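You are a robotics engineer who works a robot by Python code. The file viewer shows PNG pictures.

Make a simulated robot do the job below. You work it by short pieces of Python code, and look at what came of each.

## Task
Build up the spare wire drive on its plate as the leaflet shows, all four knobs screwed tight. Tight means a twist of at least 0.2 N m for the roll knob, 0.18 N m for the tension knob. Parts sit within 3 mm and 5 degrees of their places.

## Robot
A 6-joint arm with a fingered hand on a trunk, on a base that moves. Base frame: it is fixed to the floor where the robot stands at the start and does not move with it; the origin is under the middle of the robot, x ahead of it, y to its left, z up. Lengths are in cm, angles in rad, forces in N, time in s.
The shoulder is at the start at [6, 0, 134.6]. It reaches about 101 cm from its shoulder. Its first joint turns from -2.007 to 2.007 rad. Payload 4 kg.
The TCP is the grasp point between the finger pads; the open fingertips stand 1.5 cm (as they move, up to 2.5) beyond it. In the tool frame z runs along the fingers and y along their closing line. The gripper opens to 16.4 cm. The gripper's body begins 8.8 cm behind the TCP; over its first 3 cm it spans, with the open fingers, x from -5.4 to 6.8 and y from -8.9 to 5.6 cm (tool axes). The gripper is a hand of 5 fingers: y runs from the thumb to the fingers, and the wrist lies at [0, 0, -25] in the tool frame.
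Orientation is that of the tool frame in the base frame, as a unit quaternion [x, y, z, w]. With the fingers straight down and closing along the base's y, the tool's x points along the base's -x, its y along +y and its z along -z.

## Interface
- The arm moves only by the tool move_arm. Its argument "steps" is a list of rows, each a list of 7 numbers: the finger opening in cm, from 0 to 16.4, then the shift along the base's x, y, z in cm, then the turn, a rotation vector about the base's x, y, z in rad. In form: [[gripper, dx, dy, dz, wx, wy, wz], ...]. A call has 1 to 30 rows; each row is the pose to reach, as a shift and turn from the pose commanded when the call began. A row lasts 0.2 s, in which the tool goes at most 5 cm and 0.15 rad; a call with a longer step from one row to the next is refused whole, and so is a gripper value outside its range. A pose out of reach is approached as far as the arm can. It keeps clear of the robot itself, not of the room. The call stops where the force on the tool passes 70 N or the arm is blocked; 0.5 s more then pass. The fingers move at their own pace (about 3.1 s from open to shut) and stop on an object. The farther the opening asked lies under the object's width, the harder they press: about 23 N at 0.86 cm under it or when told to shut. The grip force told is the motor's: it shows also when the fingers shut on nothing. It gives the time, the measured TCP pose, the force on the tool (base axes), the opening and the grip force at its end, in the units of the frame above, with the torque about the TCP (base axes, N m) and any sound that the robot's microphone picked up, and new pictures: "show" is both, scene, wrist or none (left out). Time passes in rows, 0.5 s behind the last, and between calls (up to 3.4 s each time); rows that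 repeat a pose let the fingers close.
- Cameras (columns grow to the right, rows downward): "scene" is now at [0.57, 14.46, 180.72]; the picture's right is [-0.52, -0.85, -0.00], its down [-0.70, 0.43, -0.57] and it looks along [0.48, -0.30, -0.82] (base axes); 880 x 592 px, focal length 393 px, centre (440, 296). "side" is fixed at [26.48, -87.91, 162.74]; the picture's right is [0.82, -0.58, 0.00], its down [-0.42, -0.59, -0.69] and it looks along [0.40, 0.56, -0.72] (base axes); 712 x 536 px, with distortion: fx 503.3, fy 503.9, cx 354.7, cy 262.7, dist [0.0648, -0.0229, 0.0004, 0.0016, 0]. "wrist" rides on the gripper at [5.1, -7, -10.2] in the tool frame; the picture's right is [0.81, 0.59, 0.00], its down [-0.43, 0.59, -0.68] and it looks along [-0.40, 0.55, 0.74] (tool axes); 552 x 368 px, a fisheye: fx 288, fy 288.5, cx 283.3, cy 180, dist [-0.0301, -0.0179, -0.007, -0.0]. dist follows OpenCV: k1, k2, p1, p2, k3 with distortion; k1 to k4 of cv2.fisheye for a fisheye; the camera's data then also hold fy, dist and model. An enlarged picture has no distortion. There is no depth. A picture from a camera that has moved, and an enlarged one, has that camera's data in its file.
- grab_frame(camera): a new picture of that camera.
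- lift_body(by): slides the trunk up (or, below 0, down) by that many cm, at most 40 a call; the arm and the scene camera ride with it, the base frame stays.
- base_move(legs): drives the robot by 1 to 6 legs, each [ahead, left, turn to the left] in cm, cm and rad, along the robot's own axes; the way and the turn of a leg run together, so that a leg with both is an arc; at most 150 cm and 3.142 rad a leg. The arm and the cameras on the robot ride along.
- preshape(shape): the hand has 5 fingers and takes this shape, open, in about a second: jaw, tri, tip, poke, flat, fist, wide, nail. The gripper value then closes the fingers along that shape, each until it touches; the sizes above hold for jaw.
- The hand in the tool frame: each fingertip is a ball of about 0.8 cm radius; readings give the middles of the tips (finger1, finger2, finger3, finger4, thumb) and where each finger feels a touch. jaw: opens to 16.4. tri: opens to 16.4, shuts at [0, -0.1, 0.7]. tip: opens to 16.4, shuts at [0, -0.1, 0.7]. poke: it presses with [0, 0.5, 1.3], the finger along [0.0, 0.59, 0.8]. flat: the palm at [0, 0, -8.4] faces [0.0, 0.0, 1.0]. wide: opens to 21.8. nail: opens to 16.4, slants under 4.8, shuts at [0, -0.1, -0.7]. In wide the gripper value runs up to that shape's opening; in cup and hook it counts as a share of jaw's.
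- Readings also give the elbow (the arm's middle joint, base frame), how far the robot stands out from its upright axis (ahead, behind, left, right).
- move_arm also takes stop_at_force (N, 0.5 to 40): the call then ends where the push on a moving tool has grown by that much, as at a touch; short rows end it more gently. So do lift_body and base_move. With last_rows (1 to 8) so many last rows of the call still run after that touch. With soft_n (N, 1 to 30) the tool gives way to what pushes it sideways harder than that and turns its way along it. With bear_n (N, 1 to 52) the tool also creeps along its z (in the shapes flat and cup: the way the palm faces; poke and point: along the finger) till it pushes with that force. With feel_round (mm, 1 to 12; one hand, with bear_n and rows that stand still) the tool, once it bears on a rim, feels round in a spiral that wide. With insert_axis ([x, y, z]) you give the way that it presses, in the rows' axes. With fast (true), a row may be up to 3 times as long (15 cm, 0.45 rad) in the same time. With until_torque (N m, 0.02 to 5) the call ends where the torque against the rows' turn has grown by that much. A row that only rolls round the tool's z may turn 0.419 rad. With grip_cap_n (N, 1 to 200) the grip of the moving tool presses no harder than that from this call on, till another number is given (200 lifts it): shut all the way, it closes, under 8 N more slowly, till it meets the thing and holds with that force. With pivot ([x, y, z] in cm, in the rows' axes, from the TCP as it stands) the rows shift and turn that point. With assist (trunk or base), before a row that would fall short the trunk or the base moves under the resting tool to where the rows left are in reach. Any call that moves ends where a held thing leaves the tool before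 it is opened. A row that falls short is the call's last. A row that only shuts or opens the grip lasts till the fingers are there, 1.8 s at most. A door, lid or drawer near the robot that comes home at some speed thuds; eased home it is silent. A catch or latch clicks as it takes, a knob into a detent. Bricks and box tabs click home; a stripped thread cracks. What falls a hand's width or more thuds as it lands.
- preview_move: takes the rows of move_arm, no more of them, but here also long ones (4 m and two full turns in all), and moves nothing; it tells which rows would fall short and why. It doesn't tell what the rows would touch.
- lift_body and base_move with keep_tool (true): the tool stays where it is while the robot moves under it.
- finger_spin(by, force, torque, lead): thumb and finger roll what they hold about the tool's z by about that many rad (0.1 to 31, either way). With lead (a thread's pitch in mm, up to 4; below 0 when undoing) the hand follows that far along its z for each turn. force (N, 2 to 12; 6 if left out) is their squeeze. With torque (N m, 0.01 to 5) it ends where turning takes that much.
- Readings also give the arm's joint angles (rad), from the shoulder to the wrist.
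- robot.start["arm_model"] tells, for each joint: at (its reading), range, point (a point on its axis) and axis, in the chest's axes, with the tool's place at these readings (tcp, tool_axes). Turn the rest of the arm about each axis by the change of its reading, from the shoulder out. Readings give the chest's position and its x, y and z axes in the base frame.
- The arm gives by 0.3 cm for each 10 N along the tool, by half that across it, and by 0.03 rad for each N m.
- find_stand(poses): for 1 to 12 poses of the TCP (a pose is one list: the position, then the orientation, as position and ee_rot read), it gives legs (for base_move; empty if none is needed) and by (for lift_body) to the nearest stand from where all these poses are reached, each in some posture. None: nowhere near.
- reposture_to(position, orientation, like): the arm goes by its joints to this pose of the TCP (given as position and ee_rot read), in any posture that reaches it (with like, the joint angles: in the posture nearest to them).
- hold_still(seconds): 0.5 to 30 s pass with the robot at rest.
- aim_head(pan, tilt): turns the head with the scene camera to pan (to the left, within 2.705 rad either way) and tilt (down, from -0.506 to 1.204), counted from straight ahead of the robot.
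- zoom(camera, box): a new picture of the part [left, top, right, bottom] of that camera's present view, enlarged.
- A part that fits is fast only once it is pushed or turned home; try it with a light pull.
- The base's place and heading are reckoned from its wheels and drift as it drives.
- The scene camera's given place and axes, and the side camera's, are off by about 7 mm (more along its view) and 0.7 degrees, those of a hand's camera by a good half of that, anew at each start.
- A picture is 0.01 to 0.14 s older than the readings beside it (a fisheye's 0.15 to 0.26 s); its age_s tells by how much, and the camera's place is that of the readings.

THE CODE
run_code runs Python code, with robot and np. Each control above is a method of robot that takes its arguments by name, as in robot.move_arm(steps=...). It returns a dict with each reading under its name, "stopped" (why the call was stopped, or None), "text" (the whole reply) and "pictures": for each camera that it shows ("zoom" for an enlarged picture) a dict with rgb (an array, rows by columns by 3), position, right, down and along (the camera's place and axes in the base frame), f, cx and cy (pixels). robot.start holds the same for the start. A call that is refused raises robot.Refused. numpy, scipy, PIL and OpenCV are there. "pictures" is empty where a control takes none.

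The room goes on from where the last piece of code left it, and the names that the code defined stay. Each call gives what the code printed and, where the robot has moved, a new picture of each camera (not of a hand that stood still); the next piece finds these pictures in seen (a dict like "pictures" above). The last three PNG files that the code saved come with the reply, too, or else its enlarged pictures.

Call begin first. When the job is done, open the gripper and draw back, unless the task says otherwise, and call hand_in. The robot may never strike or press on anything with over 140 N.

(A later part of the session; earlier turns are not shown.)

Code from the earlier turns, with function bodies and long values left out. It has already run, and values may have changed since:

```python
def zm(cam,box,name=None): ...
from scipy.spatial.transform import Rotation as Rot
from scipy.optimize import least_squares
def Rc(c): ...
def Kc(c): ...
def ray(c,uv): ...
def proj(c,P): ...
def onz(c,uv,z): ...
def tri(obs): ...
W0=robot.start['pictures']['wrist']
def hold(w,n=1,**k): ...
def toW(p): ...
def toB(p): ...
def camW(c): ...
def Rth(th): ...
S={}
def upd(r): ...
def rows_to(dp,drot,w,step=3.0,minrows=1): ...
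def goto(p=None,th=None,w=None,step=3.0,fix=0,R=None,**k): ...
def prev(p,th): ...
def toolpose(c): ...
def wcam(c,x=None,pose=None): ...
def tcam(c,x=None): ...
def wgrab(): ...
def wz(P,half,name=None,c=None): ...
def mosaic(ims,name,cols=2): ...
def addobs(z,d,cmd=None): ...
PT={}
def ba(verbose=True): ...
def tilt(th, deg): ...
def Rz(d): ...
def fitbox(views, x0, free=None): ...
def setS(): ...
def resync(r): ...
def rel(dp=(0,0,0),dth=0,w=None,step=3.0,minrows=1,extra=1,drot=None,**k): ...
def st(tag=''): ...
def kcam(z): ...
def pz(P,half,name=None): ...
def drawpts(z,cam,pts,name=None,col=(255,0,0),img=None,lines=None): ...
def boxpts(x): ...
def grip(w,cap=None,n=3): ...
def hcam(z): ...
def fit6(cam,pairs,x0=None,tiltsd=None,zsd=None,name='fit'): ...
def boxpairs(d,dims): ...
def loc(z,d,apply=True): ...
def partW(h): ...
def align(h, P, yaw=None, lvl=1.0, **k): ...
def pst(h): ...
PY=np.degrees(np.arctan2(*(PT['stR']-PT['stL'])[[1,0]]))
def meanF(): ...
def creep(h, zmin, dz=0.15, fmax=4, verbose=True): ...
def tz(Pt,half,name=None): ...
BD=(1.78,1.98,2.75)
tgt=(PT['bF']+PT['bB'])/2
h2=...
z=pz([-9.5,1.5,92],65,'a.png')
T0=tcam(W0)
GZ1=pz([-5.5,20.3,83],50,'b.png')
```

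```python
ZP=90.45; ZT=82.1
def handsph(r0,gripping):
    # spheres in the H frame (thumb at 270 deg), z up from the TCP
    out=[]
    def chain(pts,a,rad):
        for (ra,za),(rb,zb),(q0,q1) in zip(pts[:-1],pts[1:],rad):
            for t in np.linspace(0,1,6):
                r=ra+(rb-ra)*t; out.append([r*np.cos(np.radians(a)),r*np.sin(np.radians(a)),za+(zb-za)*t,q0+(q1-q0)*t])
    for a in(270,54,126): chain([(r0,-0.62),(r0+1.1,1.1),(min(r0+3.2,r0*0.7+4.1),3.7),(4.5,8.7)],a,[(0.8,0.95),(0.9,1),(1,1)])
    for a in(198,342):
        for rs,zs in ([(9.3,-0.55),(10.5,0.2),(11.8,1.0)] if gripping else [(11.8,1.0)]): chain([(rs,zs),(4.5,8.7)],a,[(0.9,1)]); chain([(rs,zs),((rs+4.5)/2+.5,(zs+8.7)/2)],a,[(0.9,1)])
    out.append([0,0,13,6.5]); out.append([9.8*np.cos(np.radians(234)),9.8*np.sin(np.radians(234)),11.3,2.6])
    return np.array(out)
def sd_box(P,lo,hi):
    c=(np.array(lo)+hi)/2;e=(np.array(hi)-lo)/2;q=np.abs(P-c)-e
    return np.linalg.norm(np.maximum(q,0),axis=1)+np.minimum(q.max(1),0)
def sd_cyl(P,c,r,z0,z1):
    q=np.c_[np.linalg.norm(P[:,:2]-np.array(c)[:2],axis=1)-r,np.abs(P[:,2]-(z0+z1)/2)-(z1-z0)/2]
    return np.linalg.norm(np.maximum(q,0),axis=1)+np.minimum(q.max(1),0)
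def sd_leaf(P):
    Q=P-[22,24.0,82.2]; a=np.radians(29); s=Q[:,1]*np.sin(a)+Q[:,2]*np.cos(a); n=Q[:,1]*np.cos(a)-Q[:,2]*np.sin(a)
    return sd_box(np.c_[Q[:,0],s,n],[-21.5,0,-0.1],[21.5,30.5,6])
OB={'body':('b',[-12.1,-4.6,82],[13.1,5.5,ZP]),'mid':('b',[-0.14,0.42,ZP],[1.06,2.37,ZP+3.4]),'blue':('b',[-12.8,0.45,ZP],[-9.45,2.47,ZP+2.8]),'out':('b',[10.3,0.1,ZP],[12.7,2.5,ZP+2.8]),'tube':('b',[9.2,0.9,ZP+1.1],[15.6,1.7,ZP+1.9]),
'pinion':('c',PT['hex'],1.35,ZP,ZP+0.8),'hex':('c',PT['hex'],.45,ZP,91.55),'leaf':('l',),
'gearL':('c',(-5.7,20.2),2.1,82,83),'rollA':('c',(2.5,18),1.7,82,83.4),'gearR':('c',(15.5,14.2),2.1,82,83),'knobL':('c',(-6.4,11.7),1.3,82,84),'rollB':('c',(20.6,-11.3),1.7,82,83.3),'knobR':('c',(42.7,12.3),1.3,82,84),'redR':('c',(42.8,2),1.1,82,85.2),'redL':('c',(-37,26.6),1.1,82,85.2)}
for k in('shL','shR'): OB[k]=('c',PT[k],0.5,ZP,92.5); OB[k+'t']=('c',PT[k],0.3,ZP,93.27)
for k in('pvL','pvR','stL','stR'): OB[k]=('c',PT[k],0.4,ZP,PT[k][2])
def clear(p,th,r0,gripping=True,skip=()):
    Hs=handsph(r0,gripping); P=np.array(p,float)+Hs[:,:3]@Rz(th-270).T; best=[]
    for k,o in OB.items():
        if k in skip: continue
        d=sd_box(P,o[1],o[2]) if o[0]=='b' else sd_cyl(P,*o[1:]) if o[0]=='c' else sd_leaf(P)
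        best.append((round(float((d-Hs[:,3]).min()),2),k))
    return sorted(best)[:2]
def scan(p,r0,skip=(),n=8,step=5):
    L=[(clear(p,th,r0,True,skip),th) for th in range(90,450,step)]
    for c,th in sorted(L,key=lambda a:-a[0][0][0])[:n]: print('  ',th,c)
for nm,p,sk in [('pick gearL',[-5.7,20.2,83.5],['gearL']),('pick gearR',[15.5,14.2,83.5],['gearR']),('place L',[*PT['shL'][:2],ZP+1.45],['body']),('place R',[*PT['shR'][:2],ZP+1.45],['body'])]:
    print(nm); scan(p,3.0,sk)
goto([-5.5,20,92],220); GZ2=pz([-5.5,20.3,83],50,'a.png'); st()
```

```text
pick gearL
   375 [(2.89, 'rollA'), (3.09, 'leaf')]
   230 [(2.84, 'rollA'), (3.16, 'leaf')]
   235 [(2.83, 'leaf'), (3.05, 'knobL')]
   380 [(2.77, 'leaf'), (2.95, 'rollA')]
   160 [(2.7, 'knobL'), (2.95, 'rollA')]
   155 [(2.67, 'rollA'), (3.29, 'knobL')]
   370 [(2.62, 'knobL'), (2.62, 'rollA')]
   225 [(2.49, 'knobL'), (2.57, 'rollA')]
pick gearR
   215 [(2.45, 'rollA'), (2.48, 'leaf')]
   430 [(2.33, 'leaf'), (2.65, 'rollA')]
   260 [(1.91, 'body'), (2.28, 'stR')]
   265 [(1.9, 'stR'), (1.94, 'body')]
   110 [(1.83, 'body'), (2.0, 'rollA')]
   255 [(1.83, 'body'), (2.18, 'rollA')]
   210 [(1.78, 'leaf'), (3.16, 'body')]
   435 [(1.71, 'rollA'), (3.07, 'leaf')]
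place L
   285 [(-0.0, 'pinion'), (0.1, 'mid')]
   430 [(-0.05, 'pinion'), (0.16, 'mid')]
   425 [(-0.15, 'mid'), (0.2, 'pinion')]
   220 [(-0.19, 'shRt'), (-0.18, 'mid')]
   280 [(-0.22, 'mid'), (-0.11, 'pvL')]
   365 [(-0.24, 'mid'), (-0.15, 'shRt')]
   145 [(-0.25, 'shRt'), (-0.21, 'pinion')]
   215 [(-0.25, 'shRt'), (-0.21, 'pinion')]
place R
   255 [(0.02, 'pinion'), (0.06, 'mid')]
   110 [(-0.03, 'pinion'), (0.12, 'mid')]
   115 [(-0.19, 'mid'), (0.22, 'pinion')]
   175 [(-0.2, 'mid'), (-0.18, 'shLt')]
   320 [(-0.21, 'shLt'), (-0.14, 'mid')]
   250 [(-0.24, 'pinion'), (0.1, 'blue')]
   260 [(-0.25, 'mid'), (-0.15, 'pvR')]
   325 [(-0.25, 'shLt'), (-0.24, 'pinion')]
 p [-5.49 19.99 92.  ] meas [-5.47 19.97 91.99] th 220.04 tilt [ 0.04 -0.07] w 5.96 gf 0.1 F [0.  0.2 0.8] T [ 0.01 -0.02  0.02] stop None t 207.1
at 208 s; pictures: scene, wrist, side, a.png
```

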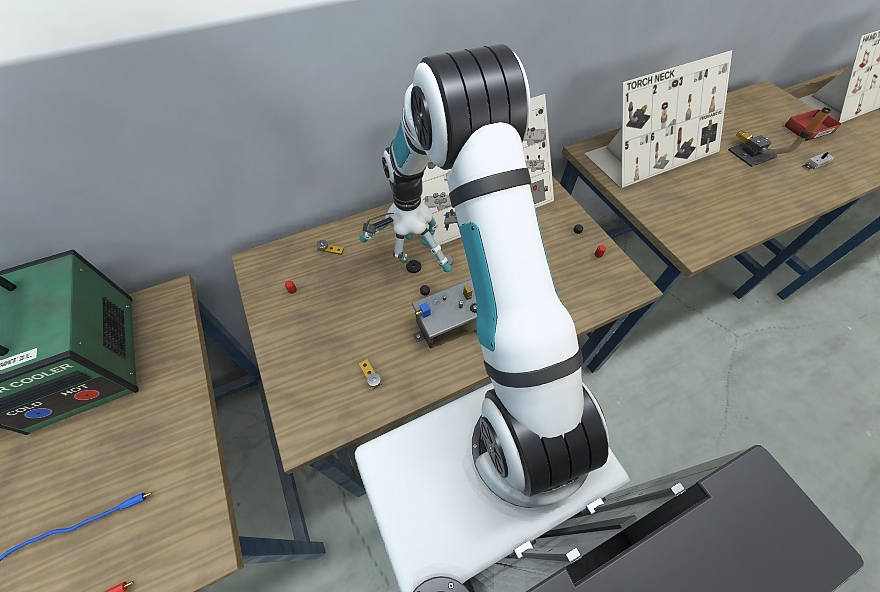

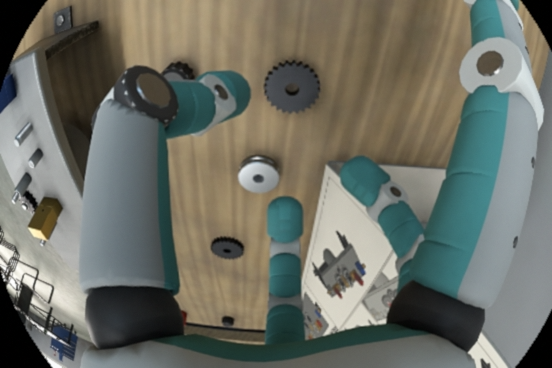

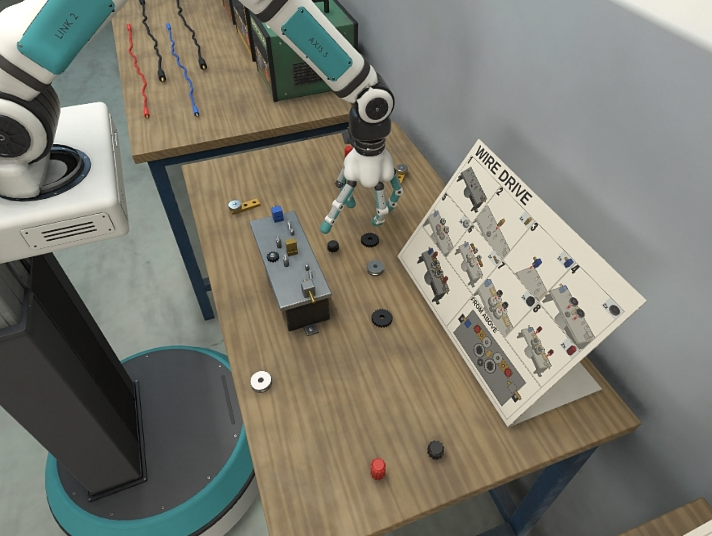

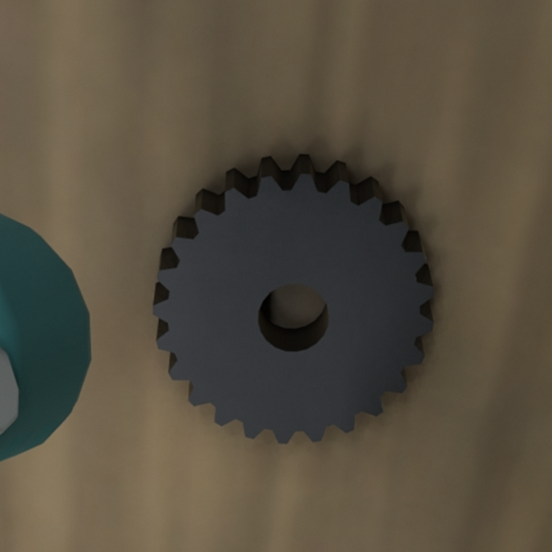

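```python
def fitcirc(cam,pts,z,r=None):
    Q=np.array([onz(cam,p,z)[:2] for p in pts]); x0=np.r_[Q.mean(0),r or np.linalg.norm(Q-Q.mean(0),axis=1).mean()]
    f=(lambda x:np.linalg.norm(Q-x[:2],axis=1)-(r or x[2])+0*x[2]); s=least_squares(f,x0); return np.r_[s.x[:2],r or s.x[2],np.abs(s.fun).max()]
g1=[(227,303),(287,303),(257,274),(256,332)]; g2=[(259,318),(329,317),(296,283),(293,351)]
for zz in (82.7,82.9,83.1): print(zz,fitcirc(GZ1['K'],g1,zz),fitcirc(GZ2['K'],g2,zz),fitcirc(GZ2['K'],[(153,314),(433,318),(283,444),(306,174)],zz))
a=onz(GZ2['K'],(306,174),82.9)
for zz in (82.0,82.1,82.2): print(zz,onz(GZ2['K'],(303,154),zz)[:2]-a[:2],onz(GZ2['K'],(294,329),zz)[:2]-onz(GZ2['K'],(293,351),82.9)[:2])
def circ(c,r,z,n=48): t=np.linspace(0,2*np.pi,n,endpoint=False); return np.c_[c[0]+r*np.cos(t),c[1]+r*np.sin(t),np.full(n,z)]
gc=fitcirc(GZ2['K'],g2,82.95)
goto([gc[0],gc[1],85.8],232,w=5.2); st()
z=pz([gc[0],gc[1],82.9],70); drawpts(z,z['K'],np.r_[circ(gc,gc[2],82.95,12),circ(gc,2.13,82.95,24)],'a.png')
```

```text
82.7 [-5.189 20.532  0.521  0.008] [-5.121 20.641  0.526  0.004] [-5.108 20.628  2.093  0.005]
82.9 [-5.2   20.435  0.516  0.008] [-5.211 20.629  0.52   0.004] [-5.198 20.616  2.071  0.005]
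83.1 [-5.211 20.338  0.511  0.008] [-5.301 20.617  0.515  0.004] [-5.288 20.604  2.05   0.005]
82.0 [ 0.035 -0.015] [0.066 0.04 ]
82.1 [ 0.002 -0.02 ] [0.02  0.034]
82.2 [-0.03  -0.026] [-0.026  0.028]
 p [-5.2  20.63 85.8 ] meas [-5.06 20.63 85.8 ] th 232.07 tilt [0.01 0.03] w 5.21 gf 0.1 F [0.1 0.3 0.4] T [0.   0.   0.01] stop None t 208.9
at 209 s; pictures: scene, wrist, side, a.png
```

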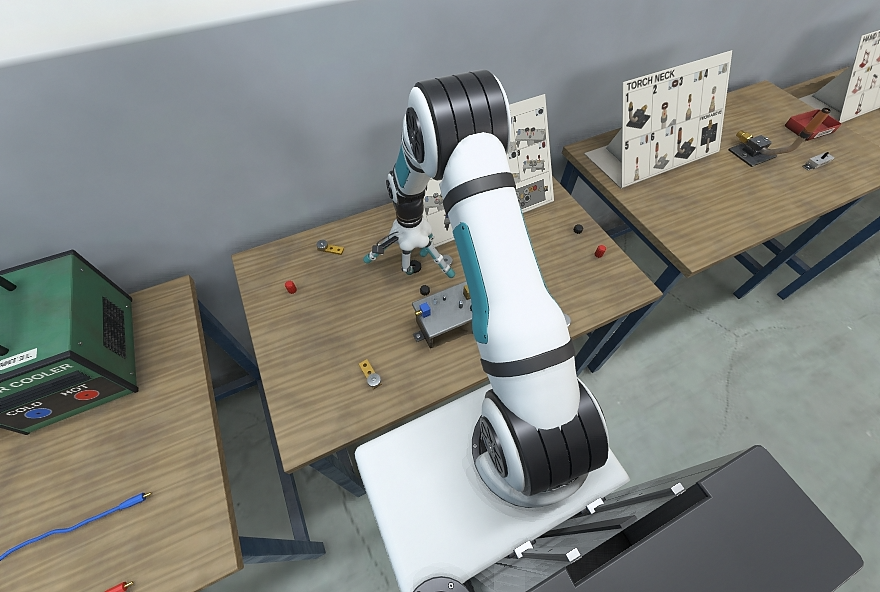

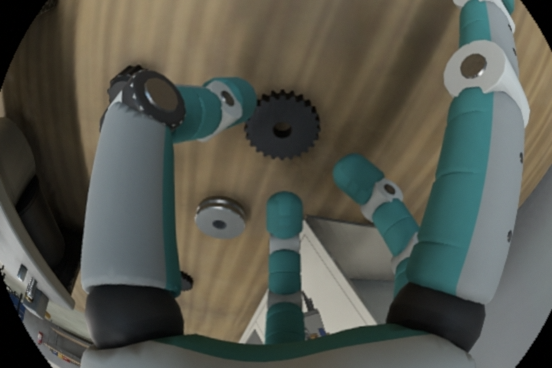

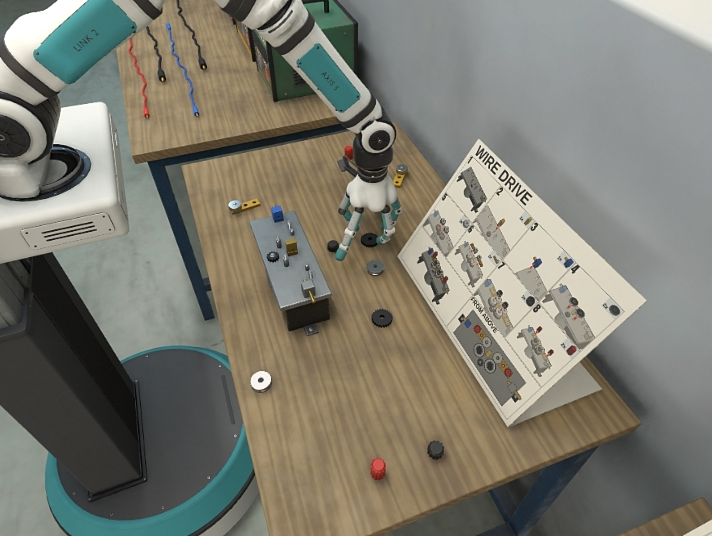

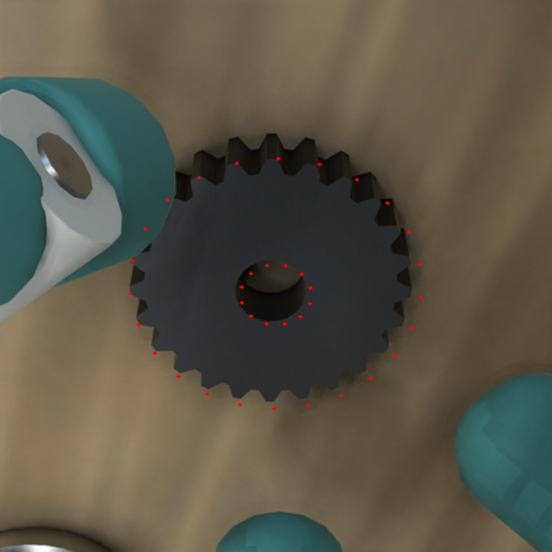

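```python
gc=fitcirc(z['K'],[(236,292),(305,291),(272,260),(271,322)],82.87); print(gc)
goto([gc[0],gc[1],84.0],232,step=1)
creep(None,83.0,dz=0.12,fmax=2.0); st(); print(S['r']['fingertips'])
z=tz([0,0,1],75,'a.png')
```

```text
[-5.217 20.554  0.521  0.013]
z 83.92 meas [-5.19 20.49 83.97] F [-0.2 -0.1  0.2] T [ 0.02 -0.    0.  ] w 5.17  
z 83.78 meas [-5.22 20.62 83.71] F [ 0.5  0.1 -0. ] T [ 0.01 -0.03 -0.04] w 5.17  
z 83.67 meas [-5.23 20.64 83.68] F [-0.2 -0.1  0. ] T [-0.   -0.02  0.  ] w 5.17  
z 83.55 meas [-5.15 20.49 83.58] F [0.6 0.7 1.2] T [0.03 0.04 0.04] w 5.17  
z 83.43 meas [-5.15 20.49 83.57] F [0.1 0.6 4.4] T [ 0.01 -0.02  0.01] w 5.17  
 p [-5.21 20.59 83.43] meas [-5.15 20.49 83.57] th 232.11 tilt [-0.03  0.05] w 5.17 gf 0.0 F [-0.2 -0.1  4.3] T [ 0.01 -0.02  0.01] stop None t 214.7 {'mean force': [0.1, 0.6, 4.4], 'touch': [None, [2.03, 2.76, 1.52], [-2.04, 2.55, 1.66], None, [-0.16, -3.67, 1.58]]}
[[11.08, -3.59, -0.9], [1.96, 2.77, 0.71], [-2.02, 2.74, 0.71], [-10.93, -3.52, -0.81], [0.01, -3.29, 0.72]]
at 215 s; pictures: scene, wrist, side, a.png
```

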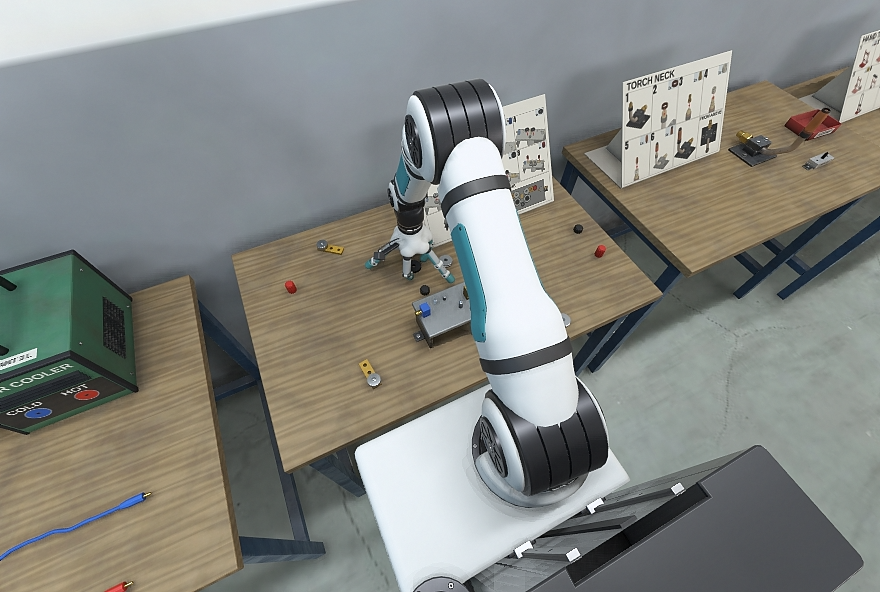

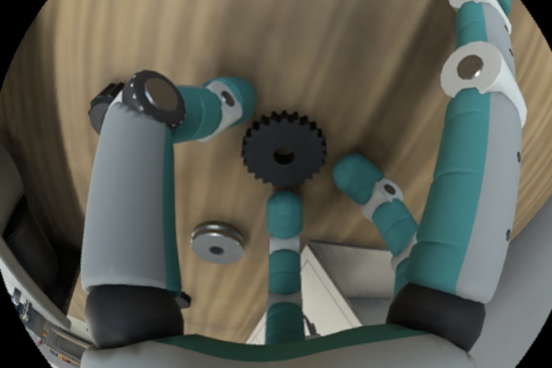

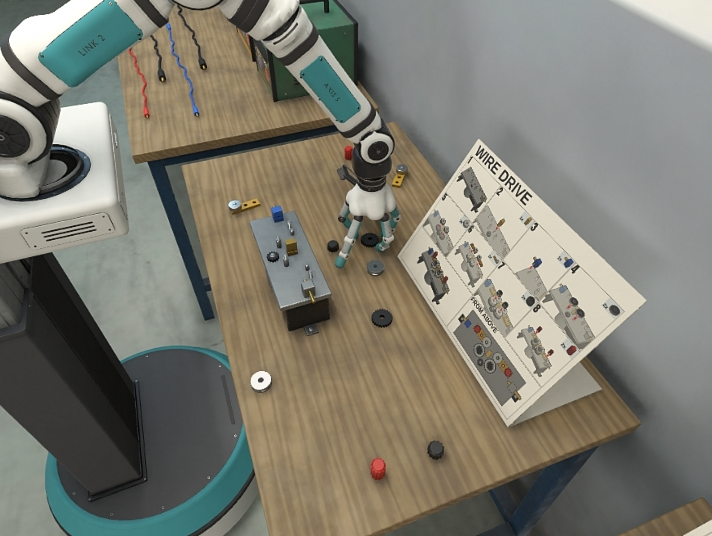

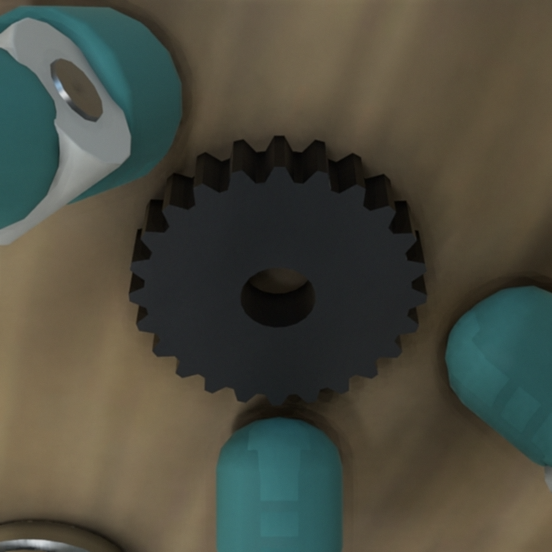

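```python
rel([0,0,0.07],extra=2); print(meanF())
grip(2.6,cap=10,n=6); st(); print(S['r']['fingertips'])
rel([0,0,0.6],step=0.3,extra=3); st()
rel([0,0,2.4],step=0.8); st()
z=tz([0,0,1],75,'a.png'); zm('side',[330,190,420,270],'b.png')
```

```text
[-0.173  0.389  4.46 ]
 p [-5.21 20.59 83.5 ] meas [-5.23 20.5  83.54] th 232.11 tilt [-0.03  0.05] w 3.81 gf 10.0 F [-0.1 -0.2  3.7] T [ 0.04 -0.02  0.02] stop None t 217.7 {'mean force': [0.1, -0.0, 3.3], 'touch': [None, [1.16, 1.65, 0.81], [-1.23, 1.6, 0.88], None, [0.02, -1.99, 0.65]]}
[[9.87, -3.21, -0.08], [1.47, 2.12, 0.58], [-1.56, 2.16, 0.58], [-9.56, -3.03, 0.15], [0.0, -2.52, 0.64]]
 p [-5.21 20.59 84.06] meas [-5.18 20.59 83.84] th 232.13 tilt [-0.03  0.04] w 3.51 gf 9.7 F [ 0.1 -0.4  0.8] T [ 0.    0.   -0.02] stop None t 219.1 {'mean force': [0.5, 0.1, 0.5], 'touch': [None, [1.44, 1.28, 1.26], [-1.34, 1.3, 1.29], None, [0.14, -2.08, 1.27]]}
 p [-5.2  20.57 86.45] meas [-5.19 20.47 86.43] th 232.15 tilt [-0.03  0.05] w 3.49 gf 10.3 F [-0.4  0.5 -0.5] T [-0.01  0.01  0.02] stop None t 220.1 {'touch': [None, [1.4, 1.27, 1.36], [-1.44, 1.23, 1.32], None, [0.18, -2.15, 1.29]]}
at 221 s; pictures: scene, wrist, side, a.png, b.png
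```

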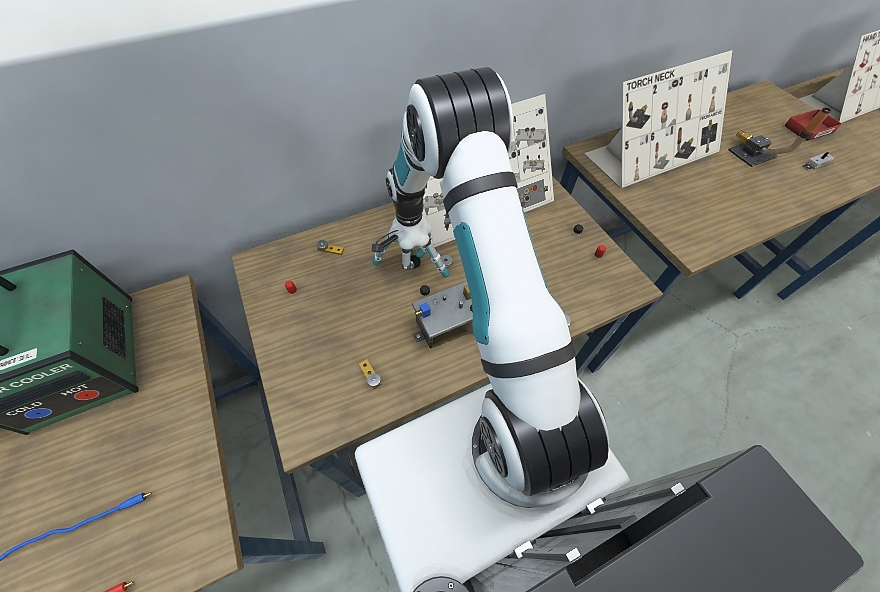

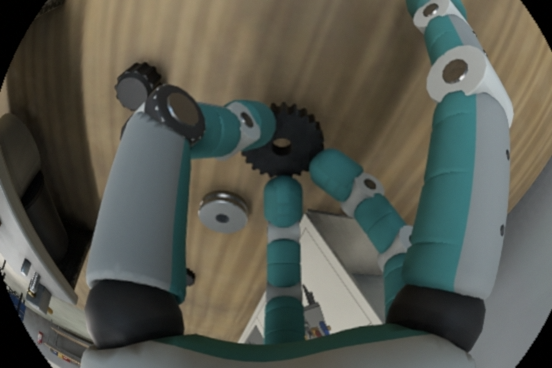

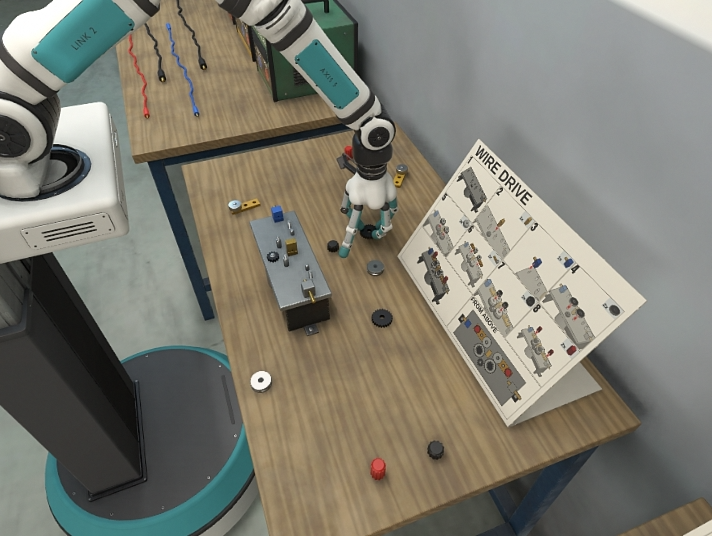

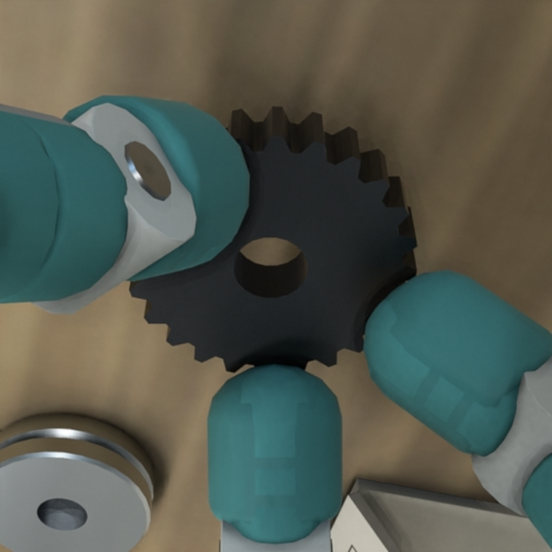

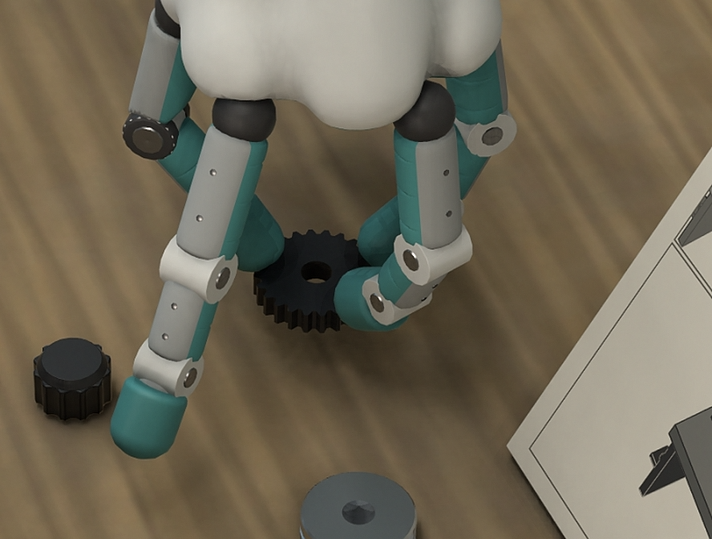

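```python
z0=z
rel([0,0,-1.5],step=0.8)
for i in range(3):
    r=robot.hold_still(seconds=3); print(r['width'],r['gripper_force'],r.get('touch'),r['fingertips'])
rel([0,0,0],dth=25); rel([-2,0,0],step=1); rel([2,0,0],dth=-25,step=1); st()
z=tz([0,0,1],75,'a.png')
print(np.abs(z['rgb'][200:320,220:330].astype(int)-z0['rgb'][200:320,220:330]).mean())
```

```text
3.49 9.5 [None, [1.44, 1.33, 1.28], [-1.35, 1.31, 1.36], None, [0.25, -2.15, 1.26]] [[8.92, -2.96, 0.47], [1.1, 1.7, 0.57], [-1.33, 1.74, 0.47], [-9.42, -3.11, 0.33], [-0.03, -2.14, 0.45]]
3.49 10.3 [None, [1.36, 1.33, 1.26], [-1.43, 1.31, 1.22], None, [0.19, -2.13, 1.27]] [[8.92, -2.96, 0.47], [1.1, 1.7, 0.57], [-1.33, 1.74, 0.47], [-9.42, -3.11, 0.33], [-0.03, -2.14, 0.45]]
3.49 10.3 [None, [1.46, 1.24, 1.25], [-1.4, 1.27, 1.32], None, [0.16, -2.07, 1.31]] [[8.92, -2.96, 0.47], [1.1, 1.7, 0.57], [-1.33, 1.74, 0.47], [-9.42, -3.11, 0.33], [-0.03, -2.14, 0.45]]
 p [-5.21 20.55 84.95] meas [-5.31 20.49 84.88] th 232.11 tilt [ 0.01 -0.04] w 3.49 gf 10.5 F [ 0.5  0.5 -0.5] T [0.02 0.01 0.  ] stop None t 233.7 {'touch': [None, [1.44, 1.23, 1.2], [-1.31, 1.29, 1.31], None, [0.27, -2.09, 1.26]]}
6.645883838383838
at 234 s; pictures: scene, wrist, side, a.png
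```

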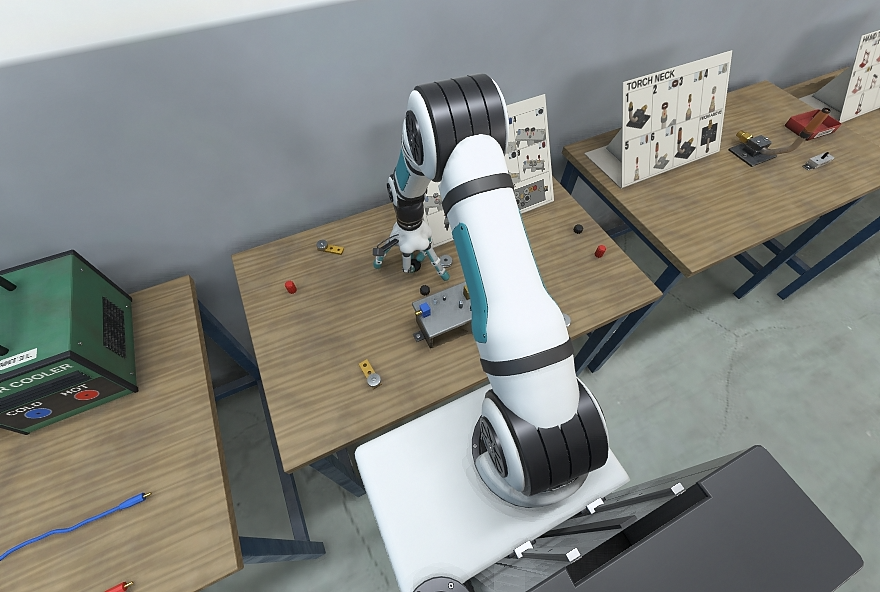

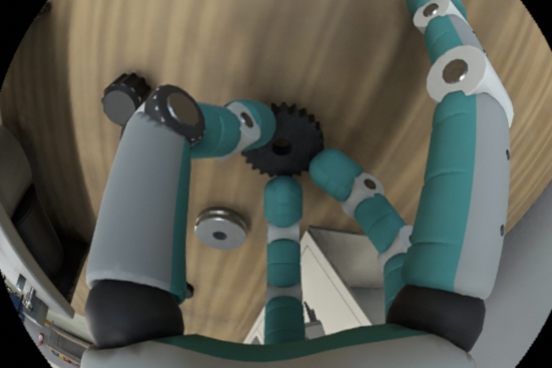

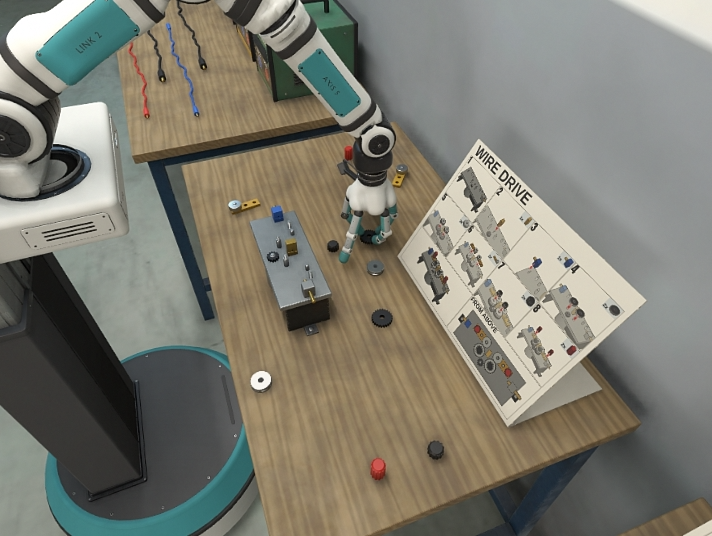

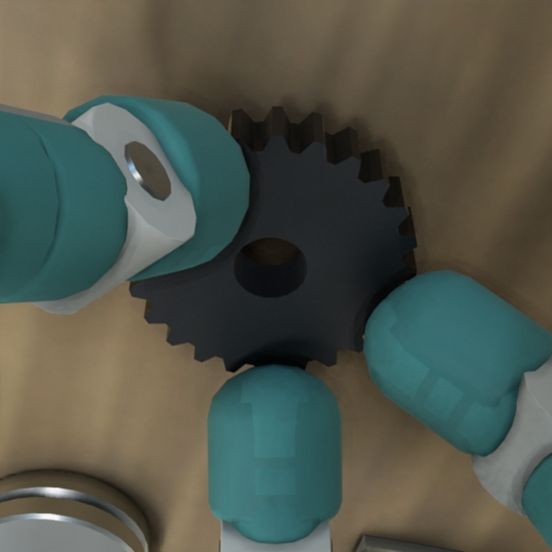

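```python
def fitround(cam,rings,x0,tiltsd=1.5,zsd=0.15,name='round'):
    # rings: (radius,height,[pixels]) ; origin at the middle of the underside
    x0=np.array(x0,float)
    def res(x):
        R=Rot.from_euler('zyx',[0,x[4],x[3]],degrees=True).as_matrix();o=[]
        for r,hh,pts in rings:
            for uv in pts:
                oo,d=ray(cam,uv); oo=R.T@(oo-x[:3]); d=R.T@d; q=oo+d*(hh-oo[2])/d[2]; o.append((np.hypot(q[0],q[1])-r)/0.015)
        return np.r_[o,(x[3:5]-x0[3:5])/tiltsd,(x[2]-x0[2])/zsd]
    s=least_squares(res,x0[:5]); sd=np.sqrt(np.diag(np.linalg.pinv(s.jac.T@s.jac))); print(name,s.x,'sd',sd,'res',(s.fun[:-3]*0.15).round(2)); return np.r_[s.x,0]
def ringpts(h,rings,n=36):
    R=Rot.from_euler('zyx',h[[5,4,3]],degrees=True).as_matrix()
    return np.concatenate([h[:3]+circ([0,0],r,hh,n if r>1 else n//3)@R.T for r,hh in rings])
hg=fitround(hcam(z0),[(0.52,0.8,[(234,268),(306,267),(270,237),(270,297)]),(2.07,0.8,[(279,134),(316,141),(348,157),(379,179),(400,207),(131,291),(147,317),(169,340),(199,359),(232,371),(331,364),(359,348)]),(2.07,0,[(277,107),(313,114),(346,128)]),(0.52,0,[(270,267)])],[0,0,-1.9,0,0,0])
goto([None,None,99],step=1.5); goto([PT['shL'][0],PT['shL'][1],99],285,step=1.5); st()
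align(hg,[PT['shL'][0],PT['shL'][1],95],lvl=0.8,step=1); pst(hg); st()
z=tz([0,0,3],85); drawpts(z,hcam(z),ringpts(hg,[(0.52,.8),(2.07,.8)]),'a.png'); zm('side',[245,205,335,280],'b.png')
print({k:proj(z['K'],v).round().astype(int).tolist() for k,v in PT.items()})
```

```text
round [ 0.076 -0.049 -2.243  1.289 -0.595] sd [0.02  0.023 0.038 0.444 0.465] res [-0.12  0.13 -0.14  0.2   0.22  0.15 -0.2  -0.06 -0.06  0.16 -0.1  -0.12 -0.11 -0.   -0.02 -0.26  0.15  0.01 -0.01  0.33]
 p [-2.26 -0.48 98.98] meas [-2.26 -0.46 98.94] th 285.00 tilt [-0.  0.] w 3.49 gf 9.9 F [ 0.3 -0.  -1.3] T [ 0.01 -0.01  0.  ] stop None t 240.2 {'touch': [None, [1.37, 1.24, 1.26], [-1.51, 1.31, 1.32], None, [0.11, -2.12, 1.24]]}
part at [-2.288 -0.541 95.01 ] yaw 15.04 lean [-0.04  -0.295]
 p [-2.37 -0.47 97.25] meas [-2.42 -0.6  97.28] th 285.05 tilt [-0.2 -1.1] w 3.49 gf 10.0 F [-0.3 -0.3 -1.7] T [0.02 0.05 0.02] stop None t 240.9 {'touch': [None, [1.35, 1.28, 1.31], [-1.58, 1.31, 1.27], None, [0.16, -2.13, 1.23]]}
{'hex': [113, 194], 'mB': [202, 351], 'mF': [184, 318], 'shL': [271, 274], 'shR': [31, 355], 'bB': [679, 200], 'bF': [676, 156], 'pvL': [429, 331], 'pvR': [32, 451], 'stL': [531, 315], 'stR': [-46, 486]}
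at 241 s; pictures: scene, wrist, side, a.png, b.png
```

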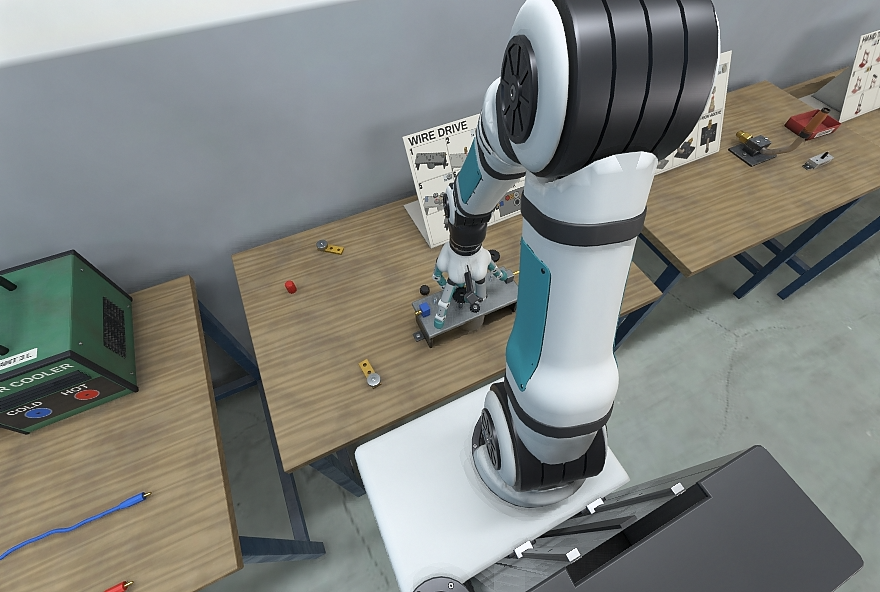

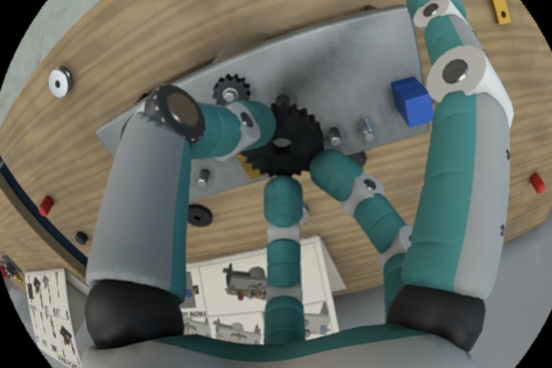

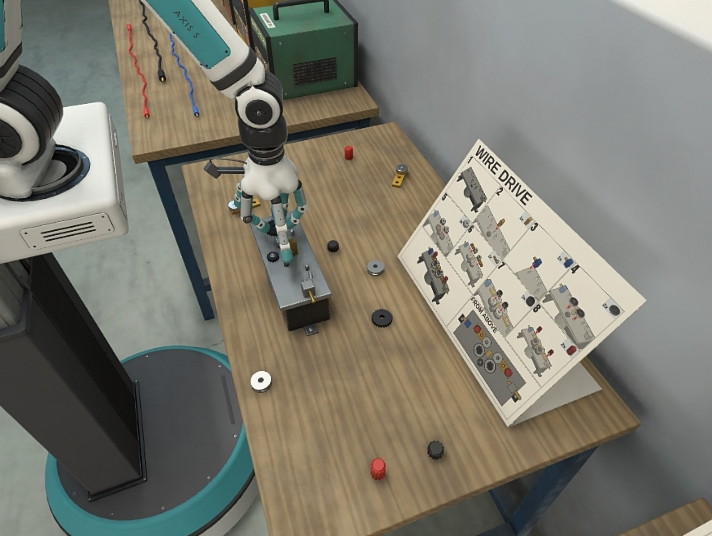

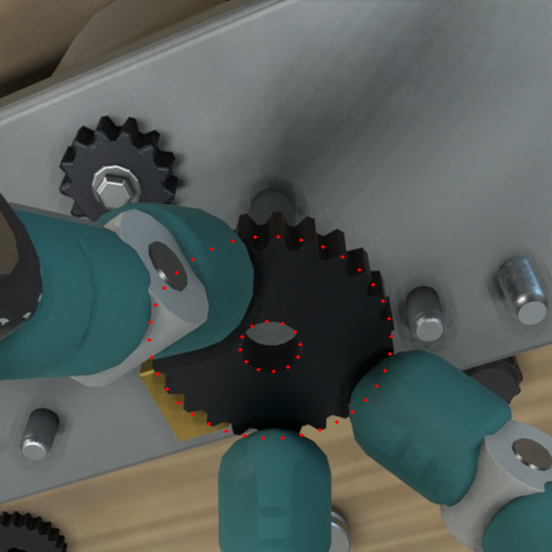

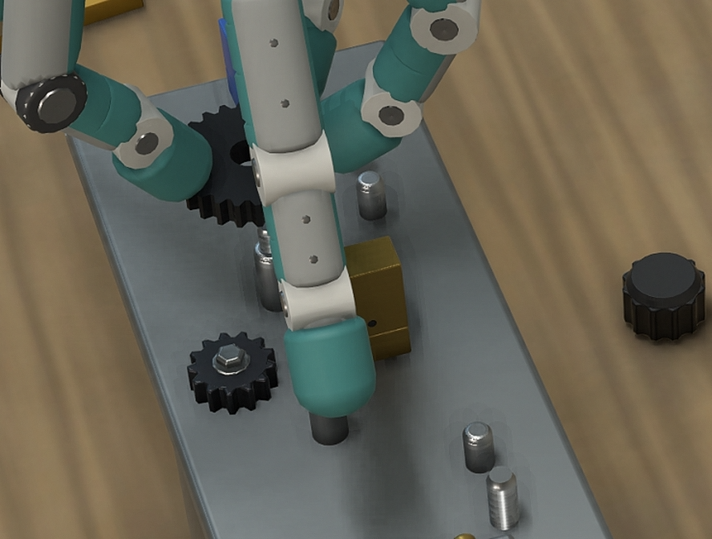

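```python
loc(z,dict(hex=(115,193),pvL=(430,328),stL=(531,311),pvR=(35,450))); pst(hg)
align(hg,[PT['shL'][0],PT['shL'][1],93.6],lvl=0,step=0.7); pst(hg)
print(clear([S['p'][0],S['p'][1],ZP+2.24],285,2.5,skip=['body']))
creep(hg,92.8,dz=0.4,fmax=2.5) or creep(hg,91.6,dz=0.15,fmax=2.5); st()
z=tz([0,0,3],85); drawpts(z,hcam(z),ringpts(hg,[(0.52,.8),(2.07,.8)]),'a.png'); zm('side',[245,205,335,280],'b.png')
```

```text
loc dp [ 0.037 -0.007  0.083] deg [ 0.017  0.077 -0.127] rms 0.51
part at [-2.255 -0.547 95.093] yaw 14.91 lean [ 0.037 -0.311]
part at [-2.269 -0.498 93.595] yaw 14.93 lean [ 0.039 -0.315]
[(0.12, 'mid'), (0.36, 'pinion')]
z 93.19 meas [-2.27 -0.52 95.32] F [-0.2  0.3 -0.5] T [ 0.01 -0.02  0.02] w 3.49  
z 92.80 meas [-2.29 -0.41 95.05] F [ 0.1 -0.1 -1. ] T [-0.02  0.   -0.01] w 3.49  
z 92.65 meas [-2.42 -0.45 94.87] F [-0.2 -0.  -0.5] T [-0.02 -0.01  0.02] w 3.49  
z 92.49 meas [-2.23 -0.56 94.66] F [ 0.3  0.2 -0.8] T [-0.02 -0.01  0.03] w 3.49  
z 92.35 meas [-2.41 -0.52 94.69] F [ 0.6 -0.4  1.6] T [ 0.03 -0.02  0.03] w 3.49  
z 92.20 meas [-2.36 -0.35 94.56] F [ 0.1 -0.5  4.1] T [-0.01 -0.07 -0.03] w 3.49  
 p [-2.34 -0.45 94.44] meas [-2.36 -0.35 94.56] th 285.00 tilt [-0.29 -1.06] w 3.49 gf 10.6 F [-0.3 -0.5  4.5] T [-0.01 -0.07 -0.03] stop None t 247.7 {'mean force': [0.1, -0.5, 4.1], 'touch': [None, [1.43, 1.3, 1.21], [-1.4, 1.3, 1.3], None, [0.16, -2.21, 1.29]]}
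at 248 s; pictures: scene, wrist, side, a.png, b.png
```

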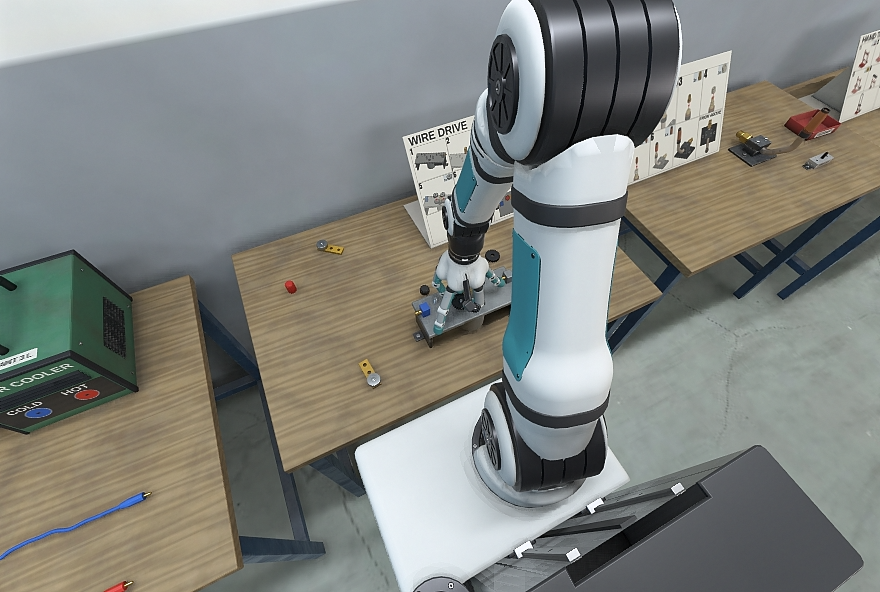

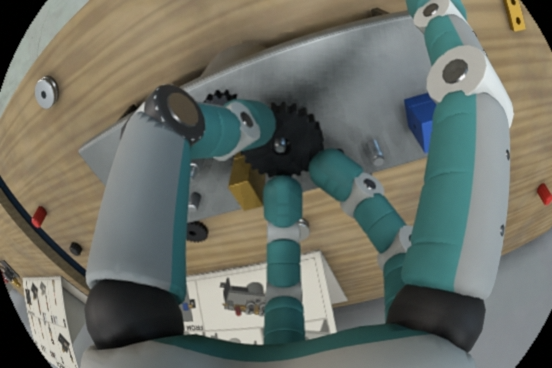

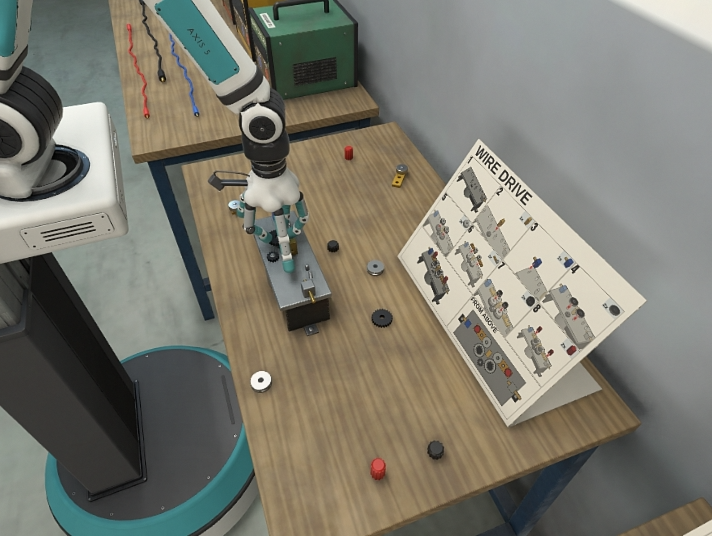

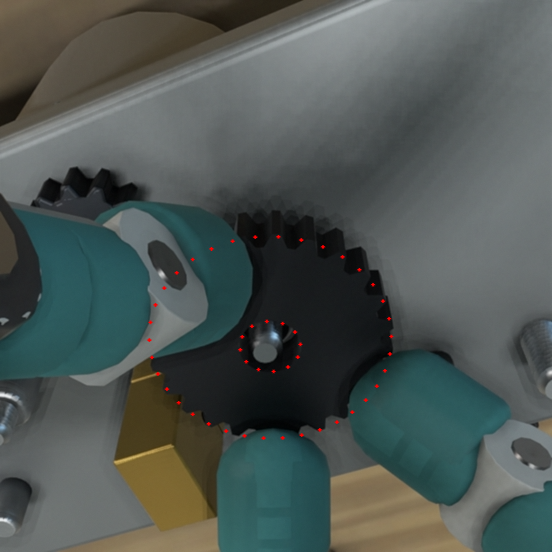

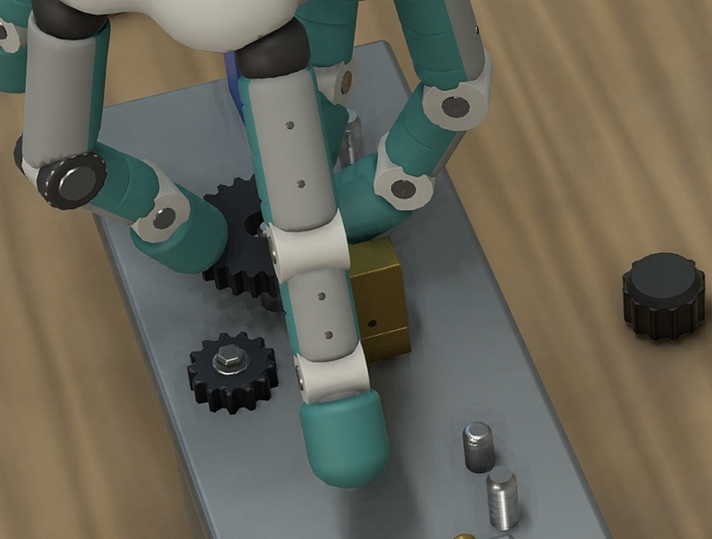

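```python
rel([0,0,0.3],extra=3); print(meanF())
def autoshaft(z,key):
    return proj(z['K'],PT[key])
z=tz([0,0,2],48,'a.png'); drawpts(z,hcam(z),ringpts(hg,[(0.52,.8),(2.07,.8)]),'b.png'); print(proj(z['K'],PT['shL'])); pst(hg)
```

```text
[ 0.183  0.213 -0.65 ]
[264.737 320.055]
part at [-2.279 -0.513 92.492] yaw 15.01 lean [ 0.054 -0.341]
at 250 s; pictures: scene, wrist, side, a.png, b.png
```

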